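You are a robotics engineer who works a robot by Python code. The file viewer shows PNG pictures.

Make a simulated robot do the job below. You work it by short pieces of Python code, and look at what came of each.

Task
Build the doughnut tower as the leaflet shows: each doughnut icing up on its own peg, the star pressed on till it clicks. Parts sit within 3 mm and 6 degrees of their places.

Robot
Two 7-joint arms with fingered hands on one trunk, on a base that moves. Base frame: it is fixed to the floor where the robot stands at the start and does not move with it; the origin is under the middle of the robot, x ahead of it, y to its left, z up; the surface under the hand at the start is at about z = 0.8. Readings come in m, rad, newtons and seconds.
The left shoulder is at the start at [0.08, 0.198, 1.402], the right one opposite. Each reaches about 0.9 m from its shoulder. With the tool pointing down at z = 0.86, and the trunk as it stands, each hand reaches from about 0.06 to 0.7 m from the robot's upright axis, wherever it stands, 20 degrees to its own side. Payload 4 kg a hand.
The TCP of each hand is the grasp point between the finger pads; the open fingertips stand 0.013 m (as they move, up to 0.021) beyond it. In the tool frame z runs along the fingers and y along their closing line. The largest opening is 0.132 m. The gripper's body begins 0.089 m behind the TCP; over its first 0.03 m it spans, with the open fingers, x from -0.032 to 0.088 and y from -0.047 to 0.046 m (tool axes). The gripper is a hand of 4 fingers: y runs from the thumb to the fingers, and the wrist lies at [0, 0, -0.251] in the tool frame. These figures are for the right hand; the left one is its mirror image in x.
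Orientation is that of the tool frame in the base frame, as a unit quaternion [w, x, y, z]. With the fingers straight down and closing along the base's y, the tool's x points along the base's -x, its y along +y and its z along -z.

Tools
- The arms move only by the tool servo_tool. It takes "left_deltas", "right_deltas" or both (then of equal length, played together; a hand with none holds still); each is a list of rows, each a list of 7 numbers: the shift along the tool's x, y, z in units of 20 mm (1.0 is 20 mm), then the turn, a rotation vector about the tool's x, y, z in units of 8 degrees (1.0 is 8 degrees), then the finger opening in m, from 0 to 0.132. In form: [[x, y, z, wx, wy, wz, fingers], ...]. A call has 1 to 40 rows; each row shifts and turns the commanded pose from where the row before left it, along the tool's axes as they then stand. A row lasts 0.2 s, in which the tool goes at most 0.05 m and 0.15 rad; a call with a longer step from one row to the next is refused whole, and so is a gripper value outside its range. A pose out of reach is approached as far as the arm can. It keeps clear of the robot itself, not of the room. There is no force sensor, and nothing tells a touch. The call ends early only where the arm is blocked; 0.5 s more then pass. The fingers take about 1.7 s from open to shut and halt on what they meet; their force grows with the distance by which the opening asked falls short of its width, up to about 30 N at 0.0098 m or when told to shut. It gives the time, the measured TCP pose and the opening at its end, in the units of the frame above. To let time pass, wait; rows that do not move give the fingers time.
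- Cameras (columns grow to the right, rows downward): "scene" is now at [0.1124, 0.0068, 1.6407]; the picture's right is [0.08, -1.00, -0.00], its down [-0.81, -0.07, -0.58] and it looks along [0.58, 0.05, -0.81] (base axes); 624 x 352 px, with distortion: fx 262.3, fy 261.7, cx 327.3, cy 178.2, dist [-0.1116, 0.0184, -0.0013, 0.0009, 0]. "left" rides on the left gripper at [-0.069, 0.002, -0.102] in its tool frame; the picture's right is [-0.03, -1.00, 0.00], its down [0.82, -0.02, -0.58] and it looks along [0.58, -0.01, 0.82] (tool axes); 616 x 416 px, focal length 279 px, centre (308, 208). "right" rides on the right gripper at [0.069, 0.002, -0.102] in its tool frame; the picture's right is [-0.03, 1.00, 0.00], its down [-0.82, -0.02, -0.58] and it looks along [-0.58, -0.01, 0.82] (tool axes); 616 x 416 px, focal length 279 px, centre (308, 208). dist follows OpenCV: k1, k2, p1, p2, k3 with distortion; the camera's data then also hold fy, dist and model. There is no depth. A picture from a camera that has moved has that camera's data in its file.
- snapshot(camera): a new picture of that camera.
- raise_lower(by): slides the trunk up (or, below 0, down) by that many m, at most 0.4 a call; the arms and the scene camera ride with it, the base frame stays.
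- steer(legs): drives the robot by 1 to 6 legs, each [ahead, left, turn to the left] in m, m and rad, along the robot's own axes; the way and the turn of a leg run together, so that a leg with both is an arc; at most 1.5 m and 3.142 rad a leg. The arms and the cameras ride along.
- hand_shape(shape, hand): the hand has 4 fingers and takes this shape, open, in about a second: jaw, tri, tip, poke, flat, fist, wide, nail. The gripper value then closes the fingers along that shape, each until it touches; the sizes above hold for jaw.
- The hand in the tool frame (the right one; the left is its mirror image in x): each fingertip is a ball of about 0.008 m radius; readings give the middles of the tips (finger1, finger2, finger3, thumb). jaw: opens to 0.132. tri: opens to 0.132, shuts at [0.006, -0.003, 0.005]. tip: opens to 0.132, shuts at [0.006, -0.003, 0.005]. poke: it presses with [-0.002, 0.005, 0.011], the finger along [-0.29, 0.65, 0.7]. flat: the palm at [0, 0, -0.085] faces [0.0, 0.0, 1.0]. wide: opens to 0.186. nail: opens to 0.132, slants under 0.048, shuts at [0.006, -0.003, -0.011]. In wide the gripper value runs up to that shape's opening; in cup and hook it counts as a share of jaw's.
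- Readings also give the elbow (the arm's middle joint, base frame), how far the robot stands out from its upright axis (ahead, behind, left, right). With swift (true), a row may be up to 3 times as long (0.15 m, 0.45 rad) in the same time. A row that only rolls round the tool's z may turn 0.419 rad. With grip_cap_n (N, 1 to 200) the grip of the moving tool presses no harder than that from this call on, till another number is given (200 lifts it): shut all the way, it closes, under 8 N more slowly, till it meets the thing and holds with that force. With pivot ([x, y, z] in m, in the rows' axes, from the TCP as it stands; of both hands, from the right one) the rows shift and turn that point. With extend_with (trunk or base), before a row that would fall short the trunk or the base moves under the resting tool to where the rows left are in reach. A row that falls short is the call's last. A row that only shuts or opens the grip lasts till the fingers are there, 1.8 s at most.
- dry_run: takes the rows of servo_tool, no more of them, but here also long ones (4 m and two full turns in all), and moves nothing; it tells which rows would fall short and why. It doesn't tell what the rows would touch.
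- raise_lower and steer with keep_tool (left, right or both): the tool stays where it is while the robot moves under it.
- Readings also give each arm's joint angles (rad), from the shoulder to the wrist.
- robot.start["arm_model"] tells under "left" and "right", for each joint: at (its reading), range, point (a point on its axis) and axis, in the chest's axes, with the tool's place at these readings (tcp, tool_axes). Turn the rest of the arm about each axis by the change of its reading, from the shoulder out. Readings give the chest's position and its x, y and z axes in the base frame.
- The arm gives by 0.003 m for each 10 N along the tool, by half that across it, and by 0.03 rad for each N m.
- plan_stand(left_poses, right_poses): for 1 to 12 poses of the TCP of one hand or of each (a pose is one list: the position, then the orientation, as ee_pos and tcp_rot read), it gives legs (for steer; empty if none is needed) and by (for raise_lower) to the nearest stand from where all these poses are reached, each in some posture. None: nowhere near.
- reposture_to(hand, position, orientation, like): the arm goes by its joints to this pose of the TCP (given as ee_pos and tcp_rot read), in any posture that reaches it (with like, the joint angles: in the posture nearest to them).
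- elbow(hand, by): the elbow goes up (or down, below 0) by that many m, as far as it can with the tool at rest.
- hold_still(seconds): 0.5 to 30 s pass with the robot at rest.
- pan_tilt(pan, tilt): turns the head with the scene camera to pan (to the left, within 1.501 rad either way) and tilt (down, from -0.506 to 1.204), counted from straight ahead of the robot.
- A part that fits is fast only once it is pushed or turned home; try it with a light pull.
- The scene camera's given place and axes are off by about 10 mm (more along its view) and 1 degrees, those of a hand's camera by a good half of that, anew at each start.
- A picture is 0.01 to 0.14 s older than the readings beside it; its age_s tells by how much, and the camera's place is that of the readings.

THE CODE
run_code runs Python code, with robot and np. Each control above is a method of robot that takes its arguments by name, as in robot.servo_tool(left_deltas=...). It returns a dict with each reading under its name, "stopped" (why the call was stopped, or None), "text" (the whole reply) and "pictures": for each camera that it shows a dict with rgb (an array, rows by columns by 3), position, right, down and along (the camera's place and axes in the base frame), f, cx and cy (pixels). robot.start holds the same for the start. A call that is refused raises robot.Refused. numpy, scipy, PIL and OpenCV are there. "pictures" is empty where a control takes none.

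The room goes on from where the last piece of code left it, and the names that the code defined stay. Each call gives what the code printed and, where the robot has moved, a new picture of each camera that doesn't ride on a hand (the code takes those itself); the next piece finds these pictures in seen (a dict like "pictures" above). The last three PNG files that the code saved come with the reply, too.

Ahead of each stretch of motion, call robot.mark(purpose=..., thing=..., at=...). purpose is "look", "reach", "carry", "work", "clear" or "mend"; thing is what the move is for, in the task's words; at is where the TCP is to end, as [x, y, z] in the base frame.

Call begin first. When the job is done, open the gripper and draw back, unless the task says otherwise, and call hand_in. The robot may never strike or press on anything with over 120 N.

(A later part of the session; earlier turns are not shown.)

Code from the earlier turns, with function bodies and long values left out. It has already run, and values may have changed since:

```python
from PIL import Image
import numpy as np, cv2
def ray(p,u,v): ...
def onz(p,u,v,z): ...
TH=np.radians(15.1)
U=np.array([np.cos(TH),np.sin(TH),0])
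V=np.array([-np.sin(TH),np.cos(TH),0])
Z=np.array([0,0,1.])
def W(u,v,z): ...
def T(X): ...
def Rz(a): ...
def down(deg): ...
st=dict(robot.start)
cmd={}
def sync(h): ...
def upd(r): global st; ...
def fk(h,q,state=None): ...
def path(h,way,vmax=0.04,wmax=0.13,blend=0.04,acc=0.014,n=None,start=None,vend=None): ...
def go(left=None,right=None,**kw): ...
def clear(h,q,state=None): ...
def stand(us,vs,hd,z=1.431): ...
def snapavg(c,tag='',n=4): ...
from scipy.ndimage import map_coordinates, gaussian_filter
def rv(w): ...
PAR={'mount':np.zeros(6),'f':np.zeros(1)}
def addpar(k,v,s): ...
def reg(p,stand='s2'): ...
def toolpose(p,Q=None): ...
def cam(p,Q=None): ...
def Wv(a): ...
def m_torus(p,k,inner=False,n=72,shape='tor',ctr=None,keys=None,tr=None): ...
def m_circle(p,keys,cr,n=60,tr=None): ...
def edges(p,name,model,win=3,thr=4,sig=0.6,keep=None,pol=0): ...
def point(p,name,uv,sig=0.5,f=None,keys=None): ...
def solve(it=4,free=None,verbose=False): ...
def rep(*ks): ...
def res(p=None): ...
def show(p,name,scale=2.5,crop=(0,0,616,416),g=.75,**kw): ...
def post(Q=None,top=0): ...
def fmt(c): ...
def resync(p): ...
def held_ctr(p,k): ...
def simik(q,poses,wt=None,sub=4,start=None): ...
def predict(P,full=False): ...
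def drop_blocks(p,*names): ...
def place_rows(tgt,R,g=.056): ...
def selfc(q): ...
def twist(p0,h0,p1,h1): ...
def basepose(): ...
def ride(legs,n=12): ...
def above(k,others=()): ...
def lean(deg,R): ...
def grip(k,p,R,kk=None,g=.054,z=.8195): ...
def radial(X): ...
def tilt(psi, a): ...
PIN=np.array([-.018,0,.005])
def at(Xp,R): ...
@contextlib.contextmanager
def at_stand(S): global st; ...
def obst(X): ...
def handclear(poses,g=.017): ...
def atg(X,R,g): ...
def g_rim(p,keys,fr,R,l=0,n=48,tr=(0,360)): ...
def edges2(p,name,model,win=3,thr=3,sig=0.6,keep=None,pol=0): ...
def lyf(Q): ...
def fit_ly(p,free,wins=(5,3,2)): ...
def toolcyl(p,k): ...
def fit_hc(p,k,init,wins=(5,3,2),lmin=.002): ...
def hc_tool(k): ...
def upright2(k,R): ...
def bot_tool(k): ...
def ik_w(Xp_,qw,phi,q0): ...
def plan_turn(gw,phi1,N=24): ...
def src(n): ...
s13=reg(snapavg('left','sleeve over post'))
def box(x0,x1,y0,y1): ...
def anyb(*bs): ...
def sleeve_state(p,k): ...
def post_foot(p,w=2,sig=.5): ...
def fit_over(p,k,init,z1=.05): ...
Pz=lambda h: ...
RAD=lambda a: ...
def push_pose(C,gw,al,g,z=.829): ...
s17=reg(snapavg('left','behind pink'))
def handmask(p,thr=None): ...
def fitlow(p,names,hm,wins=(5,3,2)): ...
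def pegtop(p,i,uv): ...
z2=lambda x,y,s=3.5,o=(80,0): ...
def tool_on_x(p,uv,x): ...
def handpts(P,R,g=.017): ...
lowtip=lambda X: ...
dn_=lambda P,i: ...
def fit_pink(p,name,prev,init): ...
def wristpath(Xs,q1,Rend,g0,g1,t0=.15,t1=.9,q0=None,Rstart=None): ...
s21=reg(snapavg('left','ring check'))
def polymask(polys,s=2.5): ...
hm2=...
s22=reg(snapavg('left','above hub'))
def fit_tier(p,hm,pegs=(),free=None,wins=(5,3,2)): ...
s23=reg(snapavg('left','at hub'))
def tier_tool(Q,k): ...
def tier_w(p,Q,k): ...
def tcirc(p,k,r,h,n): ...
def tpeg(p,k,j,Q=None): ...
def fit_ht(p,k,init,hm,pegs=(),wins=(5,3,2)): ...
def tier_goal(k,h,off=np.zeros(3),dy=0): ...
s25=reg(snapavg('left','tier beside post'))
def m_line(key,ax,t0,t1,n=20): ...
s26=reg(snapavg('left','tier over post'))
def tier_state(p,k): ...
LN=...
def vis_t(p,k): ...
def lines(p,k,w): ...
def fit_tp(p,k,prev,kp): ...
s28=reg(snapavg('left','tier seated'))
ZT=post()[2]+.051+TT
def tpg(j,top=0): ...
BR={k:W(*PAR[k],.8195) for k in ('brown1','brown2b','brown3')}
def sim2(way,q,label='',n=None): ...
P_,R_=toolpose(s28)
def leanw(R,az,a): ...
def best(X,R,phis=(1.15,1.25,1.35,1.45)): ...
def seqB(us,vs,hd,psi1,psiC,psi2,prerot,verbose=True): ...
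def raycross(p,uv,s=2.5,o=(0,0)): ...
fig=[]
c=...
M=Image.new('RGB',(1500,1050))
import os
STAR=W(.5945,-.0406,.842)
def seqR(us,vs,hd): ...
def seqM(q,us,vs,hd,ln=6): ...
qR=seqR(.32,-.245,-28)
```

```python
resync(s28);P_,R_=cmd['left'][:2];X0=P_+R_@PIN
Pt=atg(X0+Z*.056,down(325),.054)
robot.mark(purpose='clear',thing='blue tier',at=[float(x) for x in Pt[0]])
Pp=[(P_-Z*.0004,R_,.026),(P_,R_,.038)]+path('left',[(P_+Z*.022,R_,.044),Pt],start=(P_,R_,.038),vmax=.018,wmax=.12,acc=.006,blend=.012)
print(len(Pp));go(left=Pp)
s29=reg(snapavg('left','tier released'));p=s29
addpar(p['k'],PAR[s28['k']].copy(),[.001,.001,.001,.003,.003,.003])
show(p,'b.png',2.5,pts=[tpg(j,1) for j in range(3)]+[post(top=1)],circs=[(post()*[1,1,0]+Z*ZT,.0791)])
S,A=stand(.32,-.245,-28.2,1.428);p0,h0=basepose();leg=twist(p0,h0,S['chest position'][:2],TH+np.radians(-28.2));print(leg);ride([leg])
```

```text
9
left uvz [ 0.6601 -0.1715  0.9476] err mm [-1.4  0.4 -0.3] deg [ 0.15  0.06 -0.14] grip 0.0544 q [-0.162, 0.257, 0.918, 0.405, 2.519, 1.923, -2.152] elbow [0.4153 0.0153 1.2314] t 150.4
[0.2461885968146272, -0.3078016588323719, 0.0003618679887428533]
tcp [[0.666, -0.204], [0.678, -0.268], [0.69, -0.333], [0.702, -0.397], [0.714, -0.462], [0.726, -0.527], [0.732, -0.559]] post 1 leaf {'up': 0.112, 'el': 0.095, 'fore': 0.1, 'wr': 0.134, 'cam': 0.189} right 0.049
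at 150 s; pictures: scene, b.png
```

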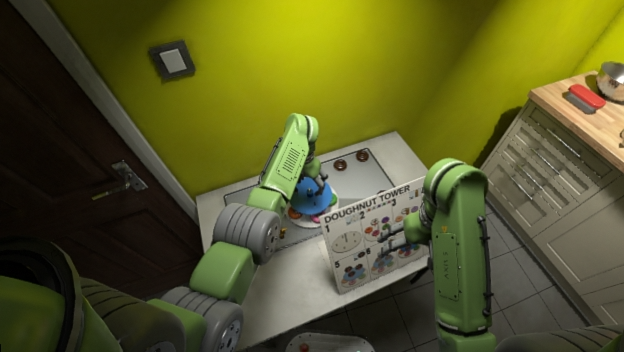

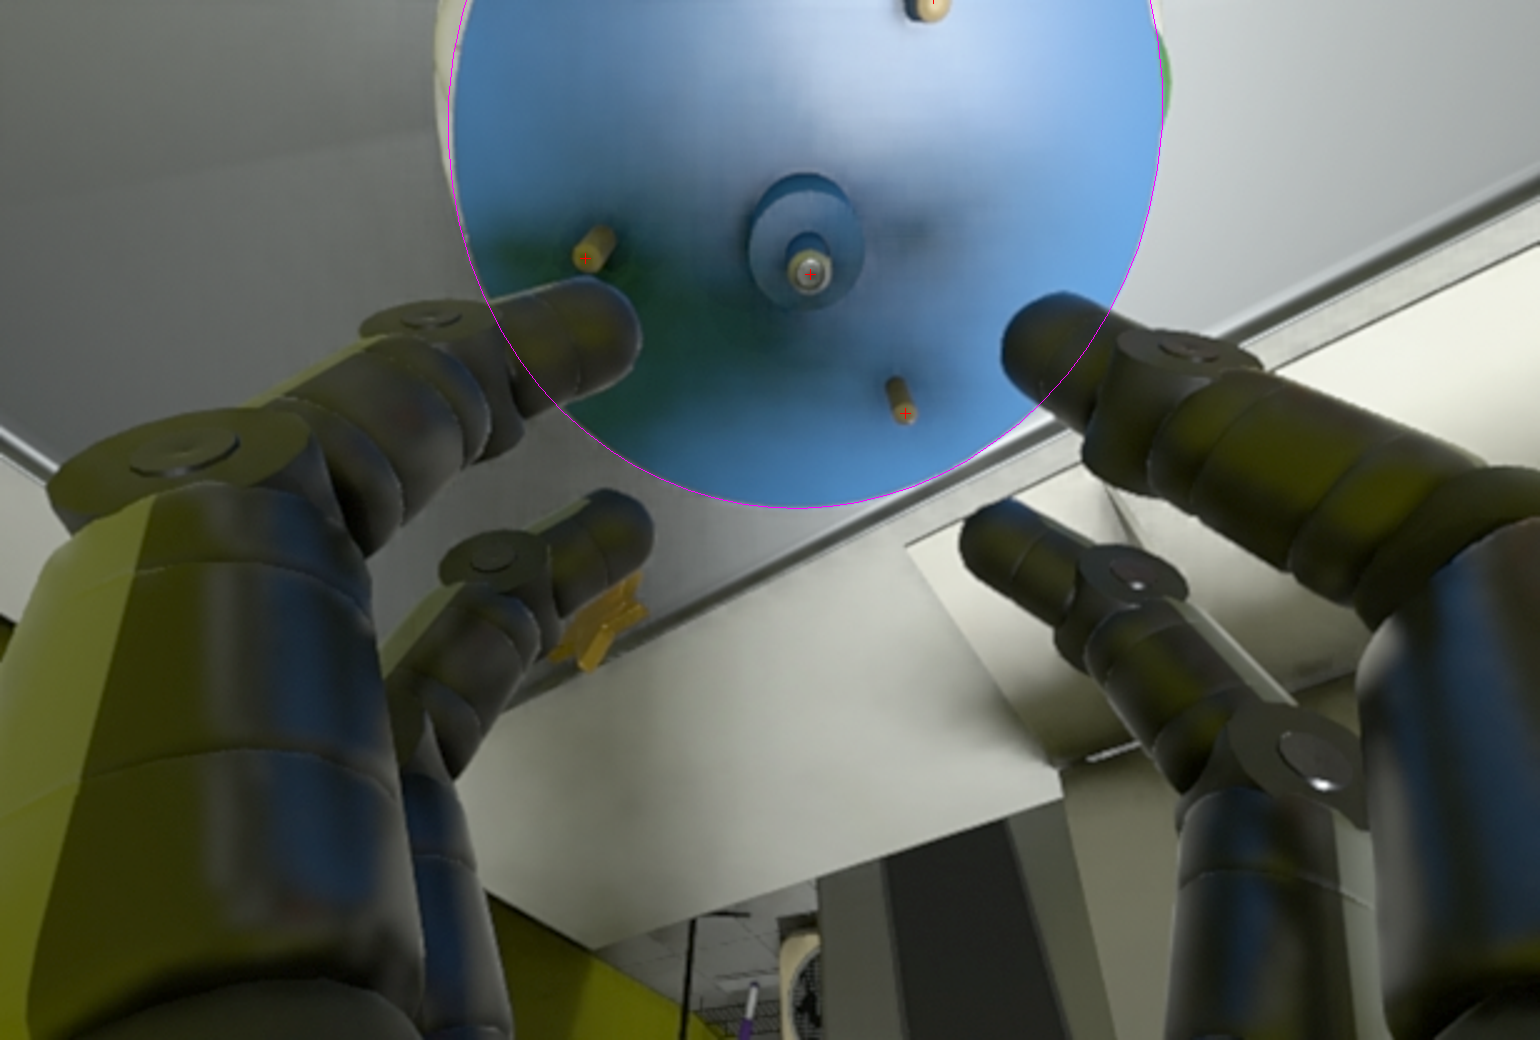

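```python
p=s29
def top_w(Q,k): q=Q[k];return post(Q)*[1,1,0]+W(q[0],q[1],q[2]),rv(U*q[3]+V*q[4])@Rz(TH+q[5])
def top_circ(k,r,h,n):
    t=np.linspace(0,2*np.pi,n,endpoint=False);e=np.c_[np.cos(t),np.sin(t),0*t];o,Rt=top_w(PAR,k)
    def f(Q): o,Rt=top_w(Q,k);return o+(e*r+np.array([0,0,h]))@Rt.T
    return [k],f,e@Rt.T,np.cross(Rt[:,2],e@Rt.T)
def top_peg(k,j,t=1,Q=None):
    Q=Q or PAR;o,Rt=top_w(Q,k);a=j*2*np.pi/3;b=Q['blu'];return o+Rt@np.array([b[7]*np.cos(a),b[7]*np.sin(a),b[9]*t])
def top_edges(p,k,w,hm,hub=True):
    b=PAR['blu'];edges2(p,'toprim',top_circ(k,b[3],0,150),w,sig=.8,keep=hm)
    if hub: edges2(p,'tophub',top_circ(k,b[5],b[4],40),min(w,3),thr=2,sig=.8,keep=hm)
def top_pt(p,k,j,uv): point(p,'tpeg%d'%j,uv,sig=.4,f=lambda Q:top_peg(k,j,1,Q),keys=[k])
addpar('top',[0,0,ZT,0,0,PAR['base'][5]],[.0005,.0005,.002,.02,.02,.05])
top_pt(p,'top',0,z2(905,413,2.5,(0,0)));top_pt(p,'top',2,z2(587,257,2.5,(0,0)));top_pt(p,'top',1,z2(933,6,2.5,(0,0)))
point(p,'posttop',z2(810,272,2.5,(0,0)),sig=.4,f=lambda Q:post(Q,1),keys=['base'])
for w in (4,2.5):
    top_edges(p,'top',w,hm2);solve(2,free=['top',p['k']])
rep('top');rep(p['k']);res(p);print('yaw',np.degrees(PAR['top'][5]),np.degrees(PAR['base'][5]),'tilt',np.degrees(PAR['top'][3:5]))
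def hray(p,uv): o,d=ray(cam(p),*z2(*uv,2.5,(0,0)));return T(o)[:2],T(d)[:2]
for a_,b_ in (((s29,(820,950)),(s25,(1040,900))),((s29,(820,950)),(s26,(1068,870)))):
    o1,d1=hray(*a_);o2,d2=hray(*b_);t=np.linalg.solve(np.c_[d1,-d2],o2-o1);print('column left edge',(o1+d1*t[0]).round(3))
for x in (820,890,1012,1070): o,d_=hray(s29,(x,880));print(x,np.degrees(np.arctan2(d_[1],d_[0])).round(1),(o+d_/np.linalg.norm(d_)*.65).round(3))
print(T(np.r_[basepose()[0],0]))
```

```text
top [  -0.6    0.2  868.9   -7.1    3.6 3128.1] +- [0.3 0.2 0.8 3.8 4.  4.1]
shot71 [ 0.8  1.1  0.1 -2.7  1.9  0.3] +- [0.3 0.2 0.8 2.9 2.9 3. ]
{(71, 'tpeg0'): (1, 0.45), (71, 'tpeg2'): (1, 0.25), (71, 'tpeg1'): (1, 0.51), (71, 'posttop'): (1, 0.14), (71, 'toprim'): (80, 0.12), (71, 'tophub'): (9, 0.14)}
yaw 179.22614979337143 179.4945105247254 tilt [-0.4083  0.2083]
column left edge [-0.008  0.214]
column left edge [0.057 0.177]
820 150.6 [0.145 0.123]
890 156.3 [0.117 0.065]
1012 165.6 [ 0.082 -0.035]
1070 169.8 [ 0.072 -0.081]
[0.0854 0.0054 0.    ]
at 150 s; pictures: none, as the robot has not moved
```

```python
robot.mark(purpose='reach',thing='brown doughnut',at=[float(x) for x in BR['brown1']])
r=upd(robot.steer(legs=[leg]));sync('left');cmd['left'][2]=.054
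print(st['robot x, y, heading'],st['chest position'],T(st['left_ee_pos']),T(st['right_ee_pos']),st['left_joint angles'],T(fk('left',st['left_joint angles'])[0][1]),st['time'])
s30=reg(snapavg('left','after drive'),stand='new');p=s30
show(p,'b.png',2.5,pts=[BR['brown3'],BR['brown1'],BR['brown2b'],Wv(PAR['tableNR']),Wv(PAR['gus2']),Wv(PAR['gus1']),top_peg('top',0),post(top=1)])
```

```text
[0.2511, -0.331, -0.227] [0.2505, -0.3279, 1.4285] [ 0.7304 -0.5583  0.9481] [ 0.381  -0.6971  1.081 ] [-0.162, 0.255, 0.922, 0.405, 2.517, 1.925, -2.154] [ 0.3192 -0.2448  1.4283] 153.0
at 153 s; pictures: scene, b.png
```

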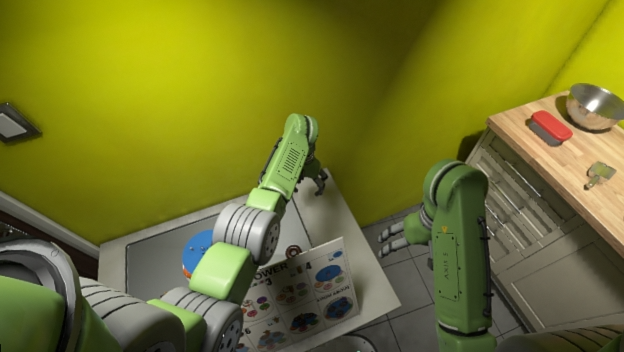

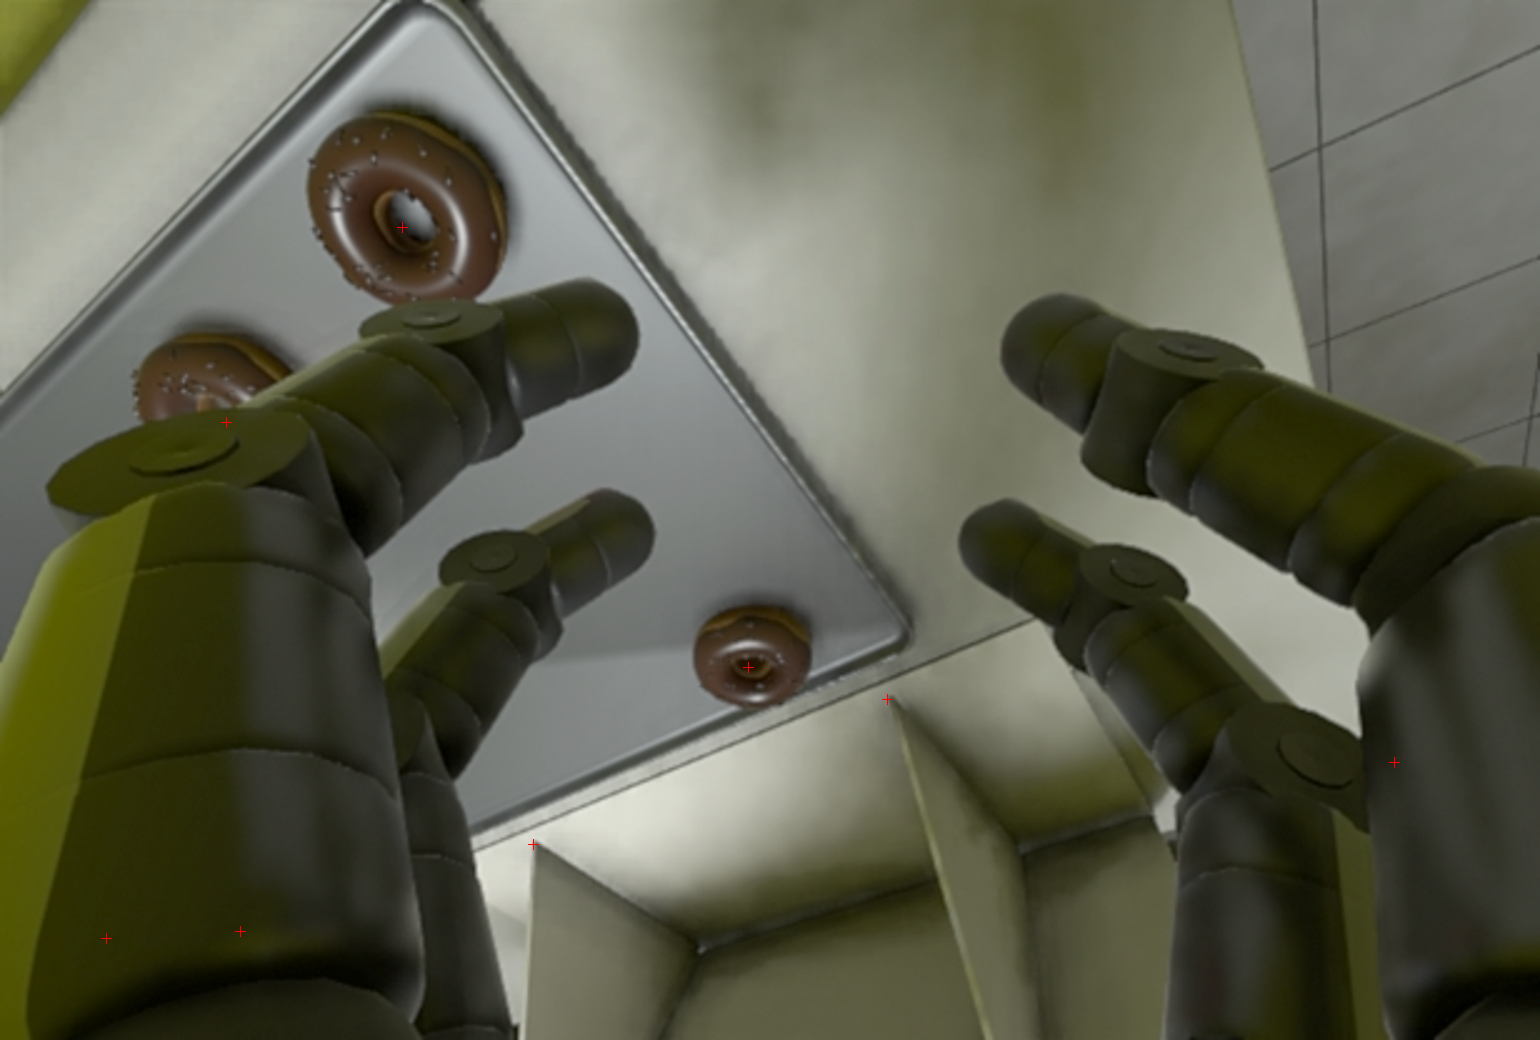

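```python
X=cmd['left'][0]
way=[(X*.5+(BR['brown1']+Z*.11)*.5,down(387),.054),(BR['brown1']+Z*.07,down(440),.054),(BR['brown1']+Z*.045,down(90),.054)]
Pp=path('left',way,wmax=.14,vmax=.035,acc=.018);print(len(Pp));predict(Pp)
go(left=Pp)
s31=above('brown1',others=['brown2b'])
```

```text
17
pred q [ 0.06  0.5   0.38  0.52  2.63  1.69 -0.09] sum 1.41 min clear {'up': 0.089, 'el': 0.084, 'fore': 0.119, 'wr': 0.201, 'cam': 0.248}
left uvz [ 0.8035 -0.4663  0.8637] err mm [ 2.4 -2.2 -0.8] deg [0.   0.   0.27] grip 0.0543 q [0.065, 0.503, 0.363, 0.55, 2.625, 1.696, -0.086] elbow [ 0.5331 -0.3428  1.2001] t 156.9
shift mm [ 0.2 -0.5]
{(73, 'brown1_n'): (72, 0.47)}
at 157 s; pictures: scene, l.png
```

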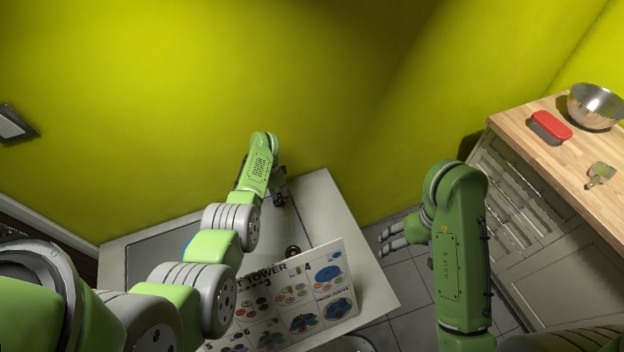

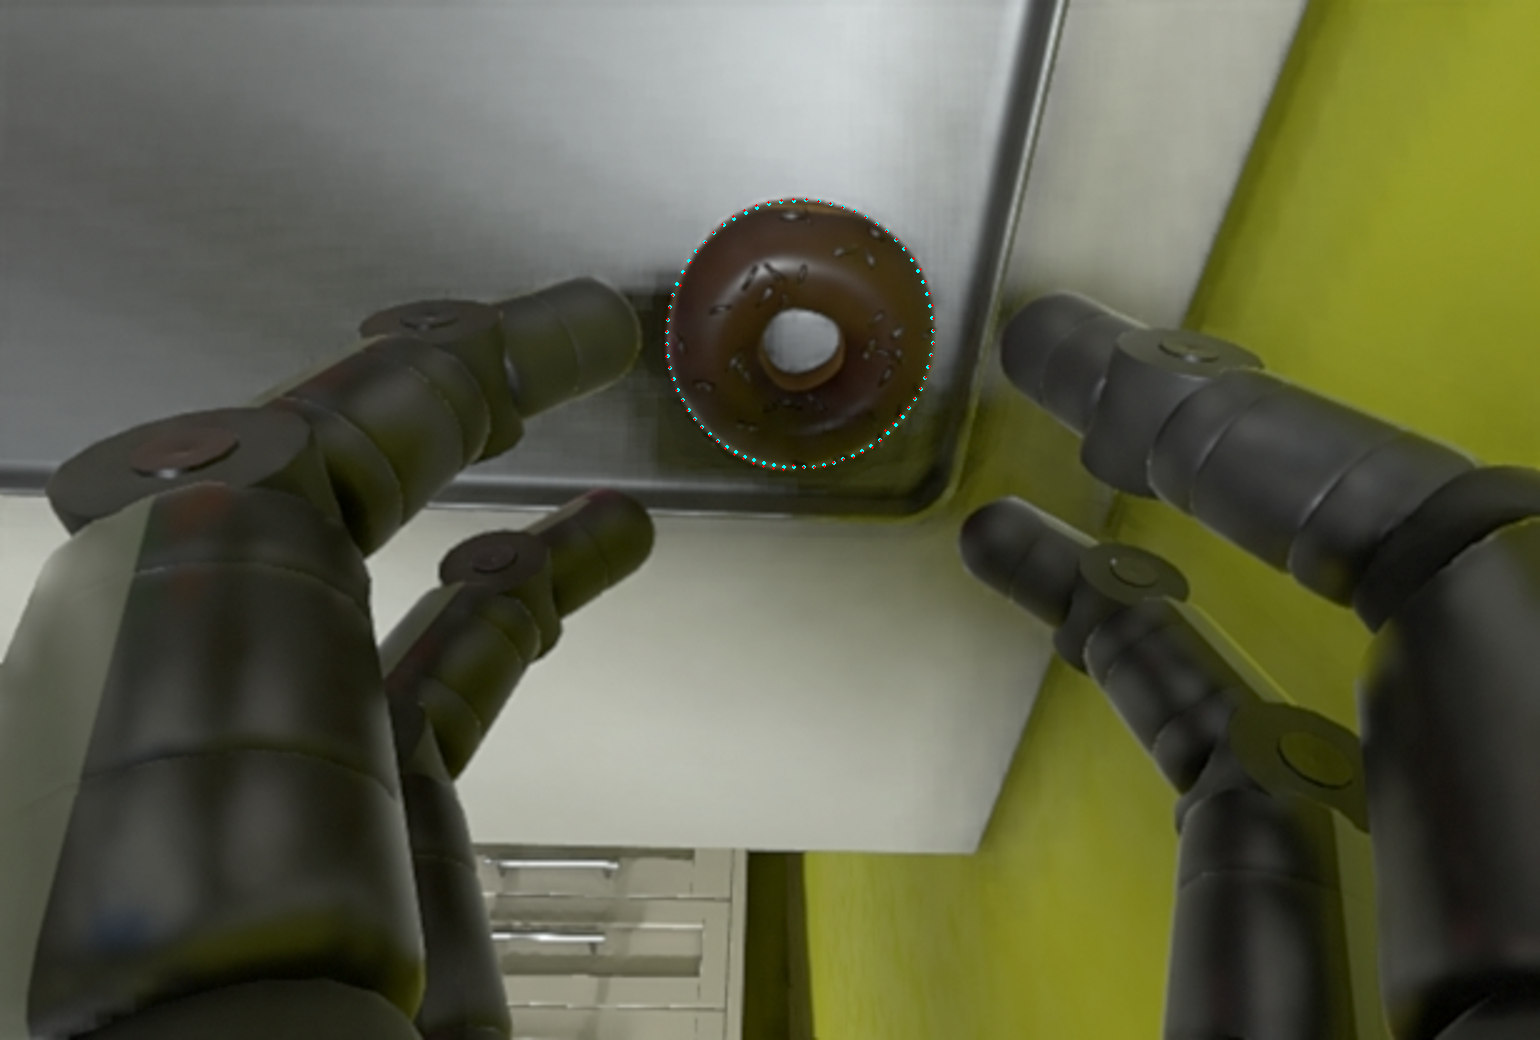

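```python
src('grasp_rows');c=cam(s31)
for nm,uv in (('far outer',(1012,270)),('far ridge',(1000,270)),('far inner',(972,270)),('right outer',(780,518)),('right ridge',(780,510)),('right inner',(780,483))): print(nm,T(onz(c,*z2(*uv,2.5,(0,0)),.8085 if 'inner' not in nm else .804)))
print(PAR['brown1_n'])
```

```text
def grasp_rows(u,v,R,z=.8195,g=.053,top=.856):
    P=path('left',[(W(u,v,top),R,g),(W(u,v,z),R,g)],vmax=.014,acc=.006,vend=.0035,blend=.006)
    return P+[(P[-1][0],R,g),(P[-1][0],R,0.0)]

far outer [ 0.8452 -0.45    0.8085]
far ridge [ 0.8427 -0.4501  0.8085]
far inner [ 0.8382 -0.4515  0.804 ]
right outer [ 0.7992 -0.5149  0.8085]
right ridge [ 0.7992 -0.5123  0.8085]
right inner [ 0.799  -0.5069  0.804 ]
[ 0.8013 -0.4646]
at 157 s; pictures: none, as the robot has not moved
```

```python
PAR['brown1_n']=PAR['brown1_n']-np.array([.0007,-.0003])
s32=grip('brown1',s31,down(90),kk='brown1_n',g=.053,z=.821)
```

```text
pred q [ 0.07  0.65  0.16  0.44  2.71  1.48 -0.  ] sum 1.25 min clear {'up': 0.084, 'el': 0.079, 'fore': 0.114, 'wr': 0.269, 'cam': 0.308}
left uvz [ 0.8013 -0.4643  0.821 ] err mm [ 0.8 -0.   0. ] deg [0.09 0.07 0.01] grip 0.0398 q [0.066, 0.646, 0.159, 0.449, 2.71, 1.485, -0.005] elbow [ 0.5445 -0.3484  1.2009] t 159.0
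[[-0.0177, 0.0292, 0.0047], [0.0176, 0.0284, 0.0053], [0.0184, -0.0279, 0.0057], [-0.0179, -0.027, 0.0052]] {'up': 0.093, 'el': 0.088, 'fore': 0.116, 'wr': 0.268, 'cam': 0.32}
h_brown1 [-0.2  0.3  4.3] +- [0.1 0.1 0.2]
{(74, 'h_brown1'): (72, 0.76), (74, 'h_brown1_in'): (22, 0.62)}
at 159 s; pictures: scene, l.png
```

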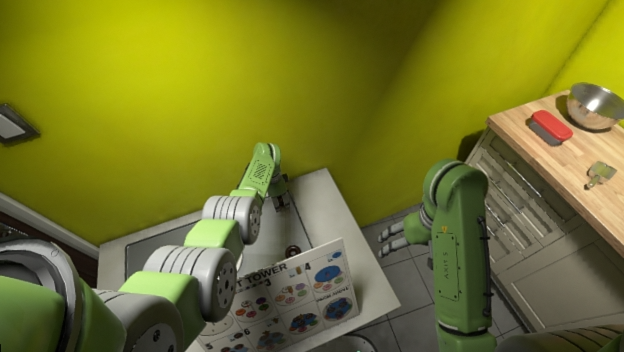

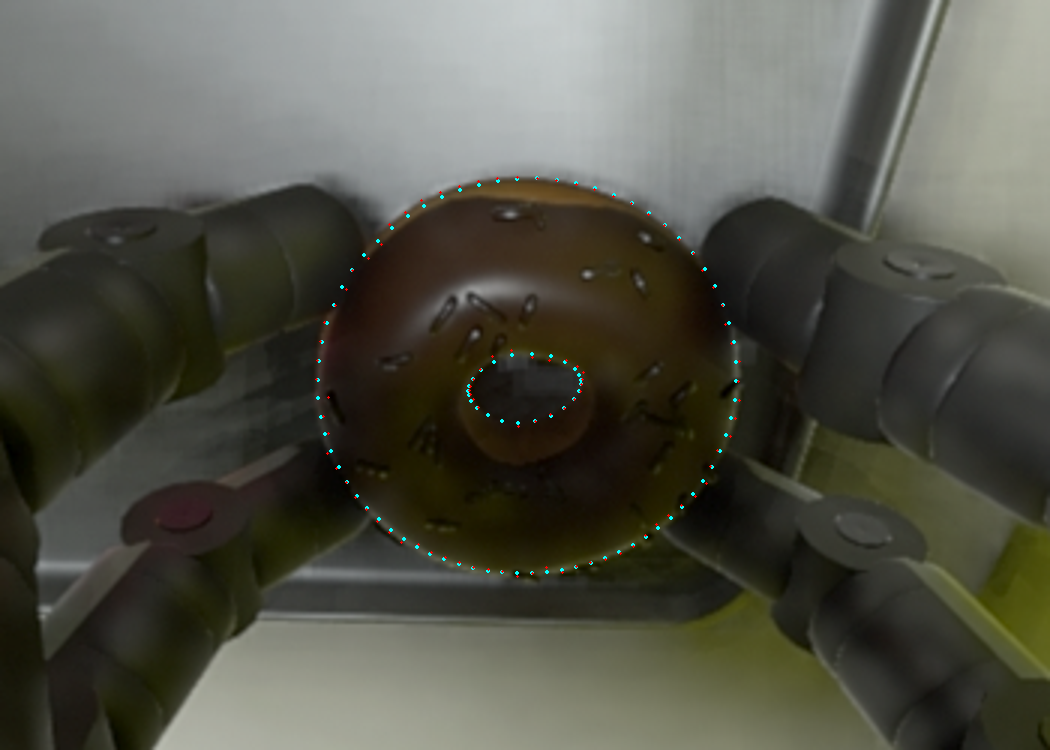

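```python
HD=PAR['dz'][0]-PAR['zt'][0];print(HD,PAR['dzb'][0]-PAR['base'][2])
def dn_goal(k,j,hk,R,h=0): return top_peg(k,j,0)+Z*(HD+h)-R@PAR[hk],R,0
RC=down(59.3);G=dn_goal('top',2,'h_brown1',RC,.03)
P_=cmd['left'][0]
way=[(P_+Z*.05-U*.006,down(90),0),(P_+Z*.115-U*.03+V*.08,down(82),0),(G[0]+Z*.025-V*.045+U*.042,down(64),0),(G[0]+Z*.012,RC,0),G]
Pp=path('left',way,vmax=.035,acc=.009,vend=.006,blend=.03);print(len(Pp));predict(Pp)
Q=simik(st['left_joint angles'],Pp,start=tuple(cmd['left'][:2]),sub=8);print(min((selfc(x) for x in Q),key=lambda a:a[2]))
print('post gap',min(np.hypot(np.linalg.norm((x[0]-post())[:2])-.028,max(0,x[0][2]-.017-.907))-.004 for x in Pp).round(3),handclear(Pp[5:],g=.04)['post'])
robot.mark(purpose='carry',thing='brown doughnut',at=[float(x) for x in dn_goal('top',2,'h_brown1',RC)[0]])
go(left=Pp);print(fmt(clear('left',st['left_joint angles'])),selfc(st['left_joint angles']))
s33=reg(snapavg('left','brown1 over peg'),stand='new');p=s33
show(p,'b.png',2.5,g=.6,pts=[top_peg('top',j) for j in range(3)]+[post(top=1)],circs=[(top_w(PAR,'top')[0],.0791)])
```

```text
0.012033026288890136 0.012490679893405465
17
pred q [ 0.76 -0.34  1.08  0.93  2.44  2.07 -1.51] sum 1.68 min clear {'up': 0.058, 'el': 0.039, 'fore': 0.044, 'wr': 0.167, 'cam': 0.228}
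[0.038 0.159 0.074]
post gap 0.014 0.018
left uvz [ 0.6997 -0.1422  0.9156] err mm [ 0.7 -0.5  0.7] deg [ 0.15 -0.06  0.  ] grip 0.0381 q [0.759, -0.34, 1.094, 0.92, 2.445, 2.058, -1.496] elbow [ 0.4017 -0.2261  1.1751] t 163.1
{'up': 0.076, 'el': 0.041, 'fore': 0.046, 'wr': 0.168, 'cam': 0.23} [0.038 0.159 0.074]
at 163 s; pictures: scene, b.png
```

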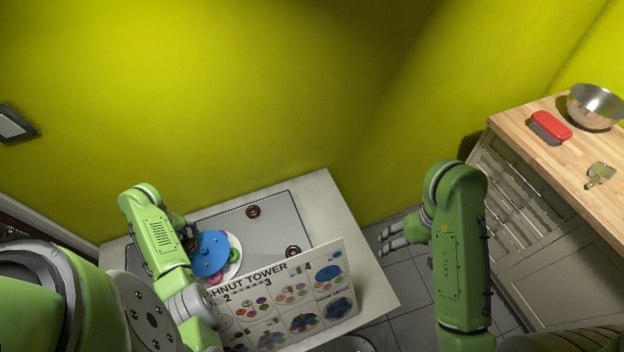

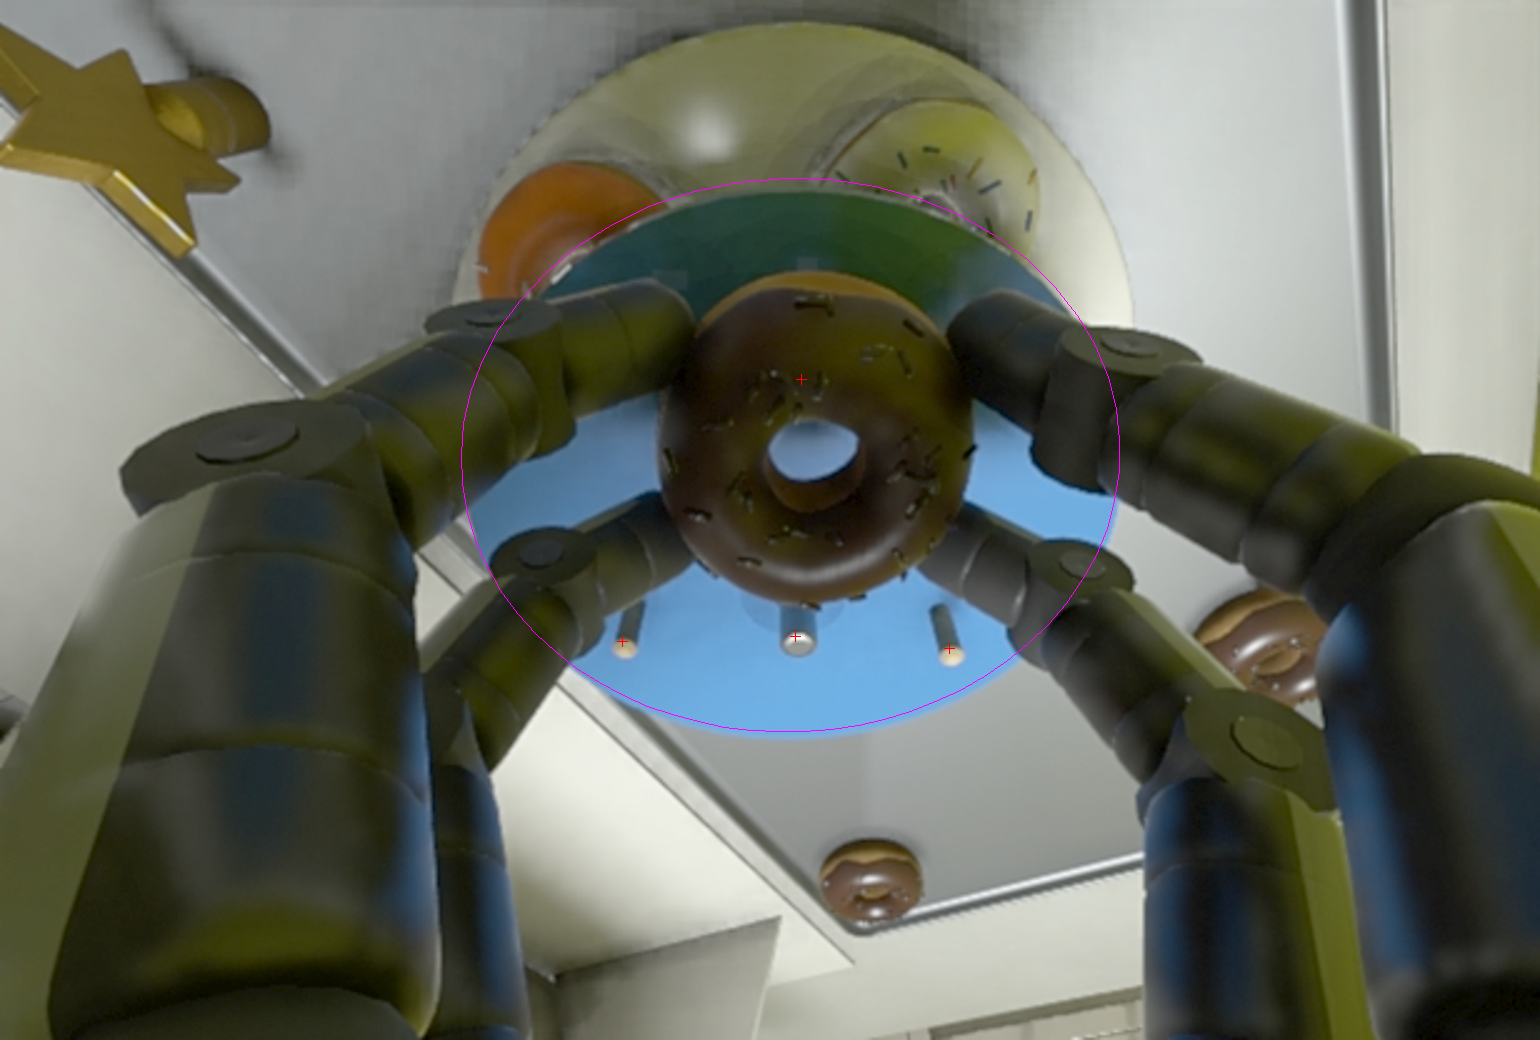

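```python
p=s33
hm4=polymask([[(0,1040),(0,720),(110,470),(410,310),(540,290),(660,270),(700,300),(740,268),(880,265),(940,300),(1010,280),(1200,345),(1540,450),(1540,1040),(1125,1040),(1125,790),(1000,645),(920,590),(850,612),(760,612),(690,580),(612,630),(505,780),(535,1040)]])
gapL=box(187,250,190,208);gapR=box(395,452,200,214)
hm4b=lambda uv:hm4(uv)|box(178,192,198,215)(uv)|box(440,452,200,222)(uv)
def blob(p,uv,r=4,sgn=1):
    """centre of a small round cap near uv, by its outline"""
    uv=np.array(uv,float)
    for _ in range(4):
        t=np.linspace(0,2*np.pi,24,endpoint=False);s=np.arange(r-2.5,r+2.6,.25);pts=uv+s[None,:,None]*np.c_[np.cos(t),np.sin(t)][:,None]
        pr_=np.stack([map_coordinates(p['img'][...,i],[pts[...,1],pts[...,0]],order=3) for i in range(3)],-1);g=np.linalg.norm(pr_[:,2:]-pr_[:,:-2],axis=2);rr=s[1:-1][g.argmax(1)]
        A=np.c_[np.cos(t),np.sin(t),np.ones(24)];w=g.max(1)**.5;x=np.linalg.lstsq(A*w[:,None],rr*w,rcond=None)[0];uv=uv+x[:2];r=x[2]
    return uv
z25=lambda x,y:z2(x,y,2.5,(0,0))
def fit_top_pose(p,k,pegs,ptop,hm,free=(),plate=None,wins=(6,3,2)):
    for j,uv in pegs: top_pt(p,k,j,uv)
    if ptop is not None: point(p,'posttop',ptop,sig=.4,f=lambda Q:post(Q,1),keys=['base'])
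    if pegs or ptop is not None: solve(2,free=[p['k']])
    for w in wins:
        top_edges(p,k,w,hm,hub=False)
        if plate: edges(p,'plate',m_circle(p,['base'],lambda Q:(post(Q),Q['base'][3]),180),w,sig=1.2,keep=plate)
        solve(2,free=[p['k'],*free])
    rep(p['k']);res(p)
def refit_held(p,hk,k):
    addpar(k,PAR[hk],[.003,.003,.0006])
    for w in (4,3):
        edges(p,k,m_torus(p,k,ctr=held_ctr(p,k),keys=[k],shape='torh'),w,sig=1.2,keep=lambda uv:(abs(uv[:,0]-325)<40)|(abs(uv[:,1]-178)<14));edges(p,k+'_in',m_torus(p,k,True,24,ctr=held_ctr(p,k),keys=[k],shape='torh'),w,sig=1.2);solve(2,free=[k])
    rep(k)
addpar(p['k'],np.zeros(6),[.003,.003,.001,.003,.003,.006])
fit_top_pose(p,'top',[(0,z25(625,648)),(1,z25(951,655))],z25(798,643),hm4b,plate=lambda uv:(uv[:,1]<120)&((uv[:,0]>195)|(uv[:,1]<80)))
refit_held(p,'h_brown1','h_brown1b')
P_,R_=toolpose(p);print('doughnut - seat mm',(T(P_+R_@PAR['h_brown1b']-top_peg('top',2,0)-Z*HD)*1000).round(1))
show(p,'b.png',3.5,(160,0,480,310),g=.6,pts=[top_peg('top',j) for j in range(3)]+[post(top=1)])
```

```text
shot75 [-0.2  1.4 -1.1 -0.   1.7 -0.4] +- [0.3 0.1 0.2 1.5 1.7 3.9]
{(75, 'tpeg0'): (1, 0.11), (75, 'tpeg1'): (1, 0.26), (75, 'posttop'): (1, 0.38), (75, 'toprim'): (87, 0.21), (75, 'plate'): (56, 0.38)}
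h_brown1b [-0.3  0.4  4.3] +- [0.2 0.2 0.3]
doughnut - seat mm [ 0.5  0.3 29.9]
at 163 s; pictures: b.png
```

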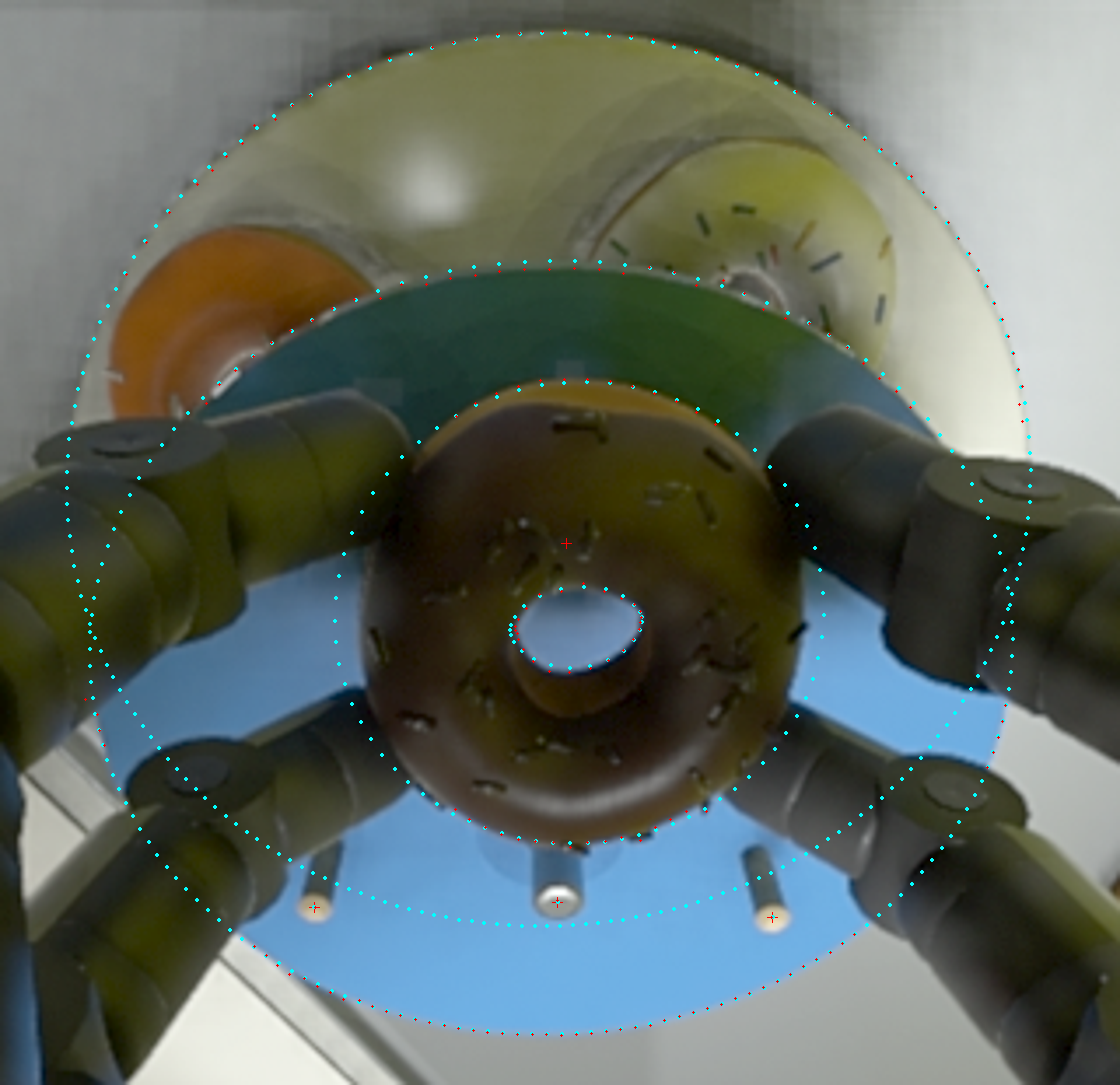

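```python
drop_blocks(s33,'h_brown1b','h_brown1b_in')
resync(s33)
G=dn_goal('top',2,'h_brown1b',RC,.0004);tgt=G[0]-radial(G[0])*.0005
Pp=place_rows(tgt,RC);predict(Pp)
go(left=Pp)
s34=reg(snapavg('left','brown1 released'),stand='new');p=s34
addpar(p['k'],PAR[s33['k']].copy(),[.001,.001,.001,.003,.003,.004])
show(p,'b.png',2.5,g=.6,pts=[top_peg('top',j) for j in range(3)]+[post(top=1)],circs=[(top_w(PAR,'top')[0],.0791)])
```

```text
pred q [ 0.76 -0.31  1.01  0.9   2.5   1.96 -1.45] sum 1.61 min clear {'up': 0.069, 'el': 0.025, 'fore': 0.03, 'wr': 0.167, 'cam': 0.231}
left uvz [ 0.6986 -0.143   0.8862] err mm [ 0.  -1.1  0.9] deg [ 0.15 -0.06  0.  ] grip 0.0557 q [0.757, -0.309, 1.009, 0.909, 2.498, 1.96, -1.443] elbow [ 0.4036 -0.225   1.1628] t 165.6
at 166 s; pictures: scene, b.png
```

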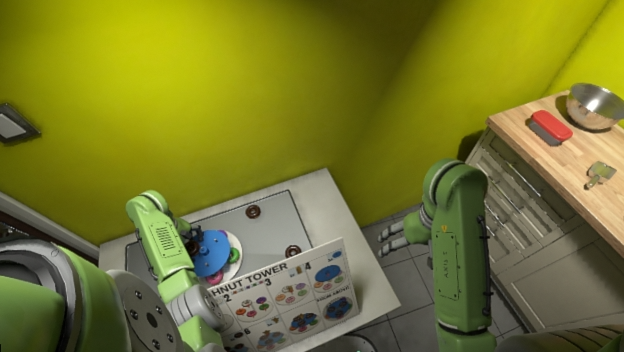

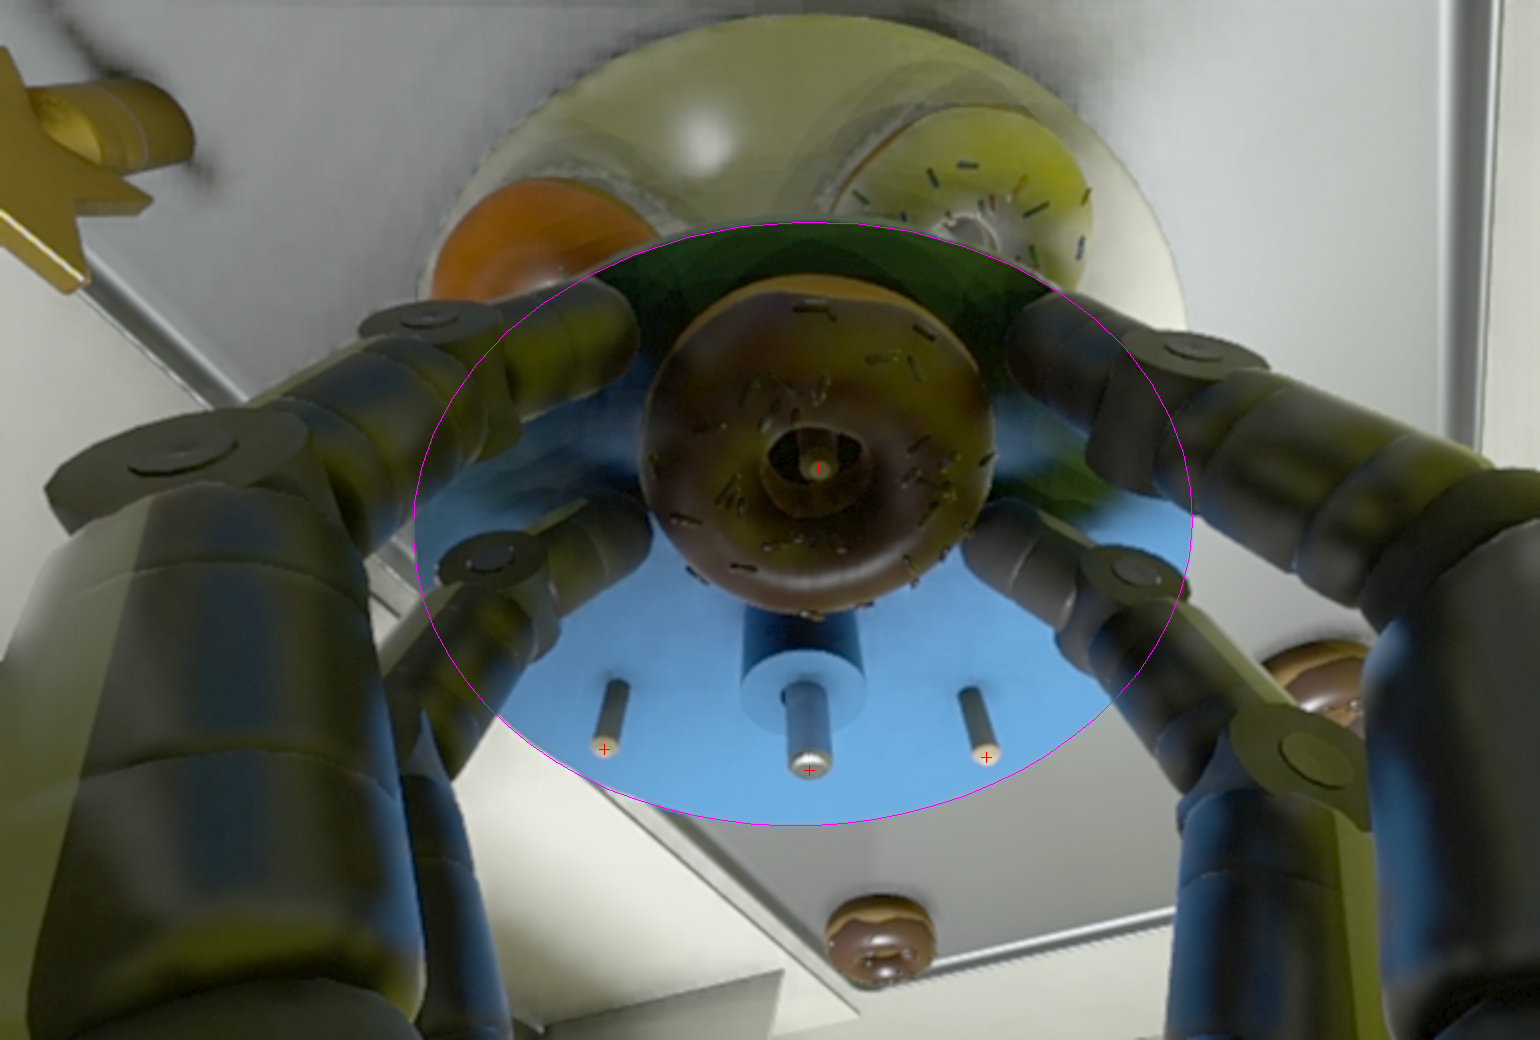

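```python
p=s34
hm5=polymask([[(0,1040),(0,660),(40,470),(350,310),(480,290),(600,268),(645,320),(640,365),(535,425),(400,560),(430,560),(520,510),(620,478),(662,520),(650,575),(570,640),(465,790),(520,1040)],[(1540,1040),(1540,450),(1280,350),(1070,280),(995,330),(1000,385),(1080,450),(1170,520),(1150,540),(1020,490),(955,525),(960,580),(1050,650),(1170,830),(1160,1040)]])
def fit_topdn(p,k,name,j,keep=None,wins=(5,3,2)):
    addpar(name,[0,0],.005)
    def ctr(Q): o,Rt=top_w(Q,k);return top_peg(k,j,0,Q)+Rt[:,2]*HD+U*Q[name][0]+V*Q[name][1]
    for w in wins: edges(p,name,m_torus(p,name,ctr=ctr,keys=[name,k]),w,sig=1.5,keep=keep);solve(2,free=[name])
    print(name,'offset mm',(PAR[name]*1000).round(1))
addpar('topb',PAR['top'].copy(),[.0005,.0005,.001,.02,.02,.05])
fit_top_pose(p,'topb',[(0,z25(605,746)),(1,z25(986,754)),(2,z25(819,469))],z25(810,766),hm5,free=['topb'],plate=lambda uv:(uv[:,1]<120)&((uv[:,0]>195)|(uv[:,1]<80)),wins=(3,2))
rep('topb');print('yaw',np.degrees(PAR['topb'][5]),'tilt',np.degrees(PAR['topb'][3:5]))
fit_topdn(p,'topb','o_b1',2)
show(p,'b.png',3.5,(160,0,480,340),g=.6,pts=[top_peg('topb',j) for j in range(3)]+[post(top=1)])
```

```text
shot76 [-0.4  0.7 -0.7 -2.6  1.3 -0.4] +- [0.2 0.2 0.2 2.7 1.9 3.9]
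{(76, 'tpeg0'): (1, 0.38), (76, 'tpeg1'): (1, 0.48), (76, 'tpeg2'): (1, 0.32), (76, 'posttop'): (1, 0.04), (76, 'toprim'): (76, 0.1), (76, 'plate'): (52, 0.33)}
topb [  -1.    -0.7  868.9   -6.1    1.3 3128. ] +- [0.2 0.2 0.3 3.7 3.  4.8]
yaw 179.22163189217713 tilt [-0.3496  0.0735]
o_b1 offset mm [-0.8 -0.3]
at 166 s; pictures: b.png
```

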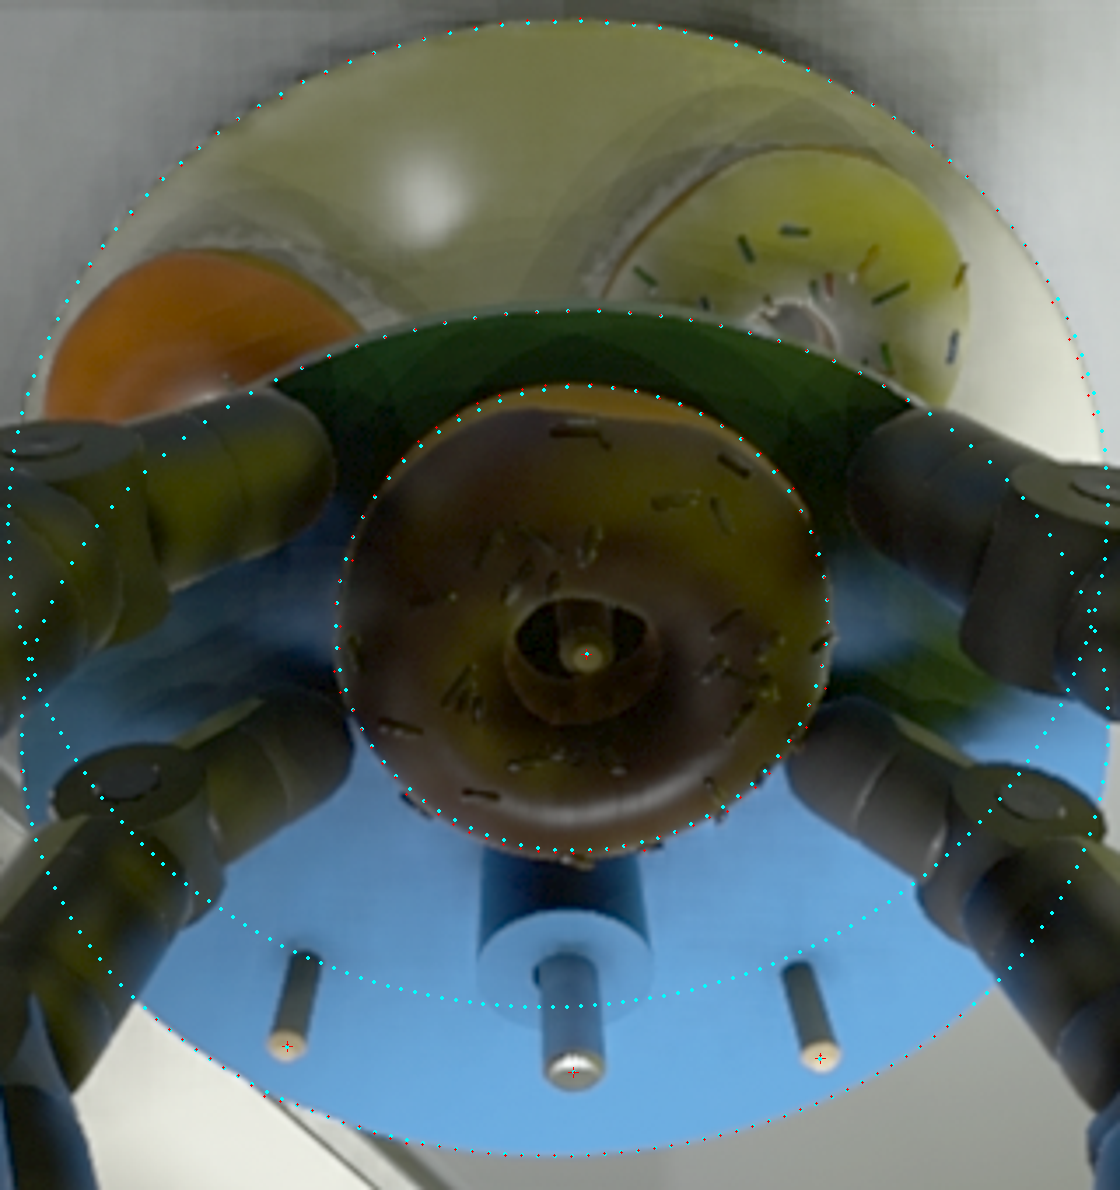

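```python
resync(s34);P_=cmd['left'][0];R2=down(112)
way=[(P_+Z*.04,RC,.056),(P_+Z*.052+U*.03-V*.04,down(70),.056),(BR['brown2b']+Z*.095+V*.04,down(104),.054),(BR['brown2b']+Z*.045,R2,.054)]
Pp=path('left',way,vmax=.035,wmax=.13,acc=.009,vend=.012,blend=.014);print(len(Pp),[T(x[0]) for x in Pp[:5]]);predict(Pp);print(handclear(Pp,g=.056)['post'])
robot.mark(purpose='reach',thing='brown doughnut',at=[float(x) for x in BR['brown2b']])
go(left=Pp)
s35=above('brown2b')
```

```text
12 [array([ 0.698 , -0.142 ,  0.8938]), array([ 0.698 , -0.142 ,  0.9107]), array([ 0.7044, -0.1505,  0.9277]), array([ 0.7234, -0.1761,  0.9352]), array([ 0.7382, -0.2036,  0.9337])]
pred q [0.26 0.24 0.54 0.74 2.56 1.83 0.04] sum 1.52 min clear {'up': 0.049, 'el': 0.029, 'fore': 0.034, 'wr': 0.167, 'cam': 0.228}
0.013
left uvz [ 0.793  -0.3579  0.8654] err mm [0.6 0.6 0.9] deg [ 0.15  0.17 -0.08] grip 0.0541 q [0.258, 0.239, 0.532, 0.742, 2.562, 1.833, 0.038] elbow [ 0.4953 -0.2898  1.1734] t 168.4
shift mm [1.7 1.5]
{(77, 'brown2b_n'): (72, 0.54)}
at 168 s; pictures: scene, l.png
```

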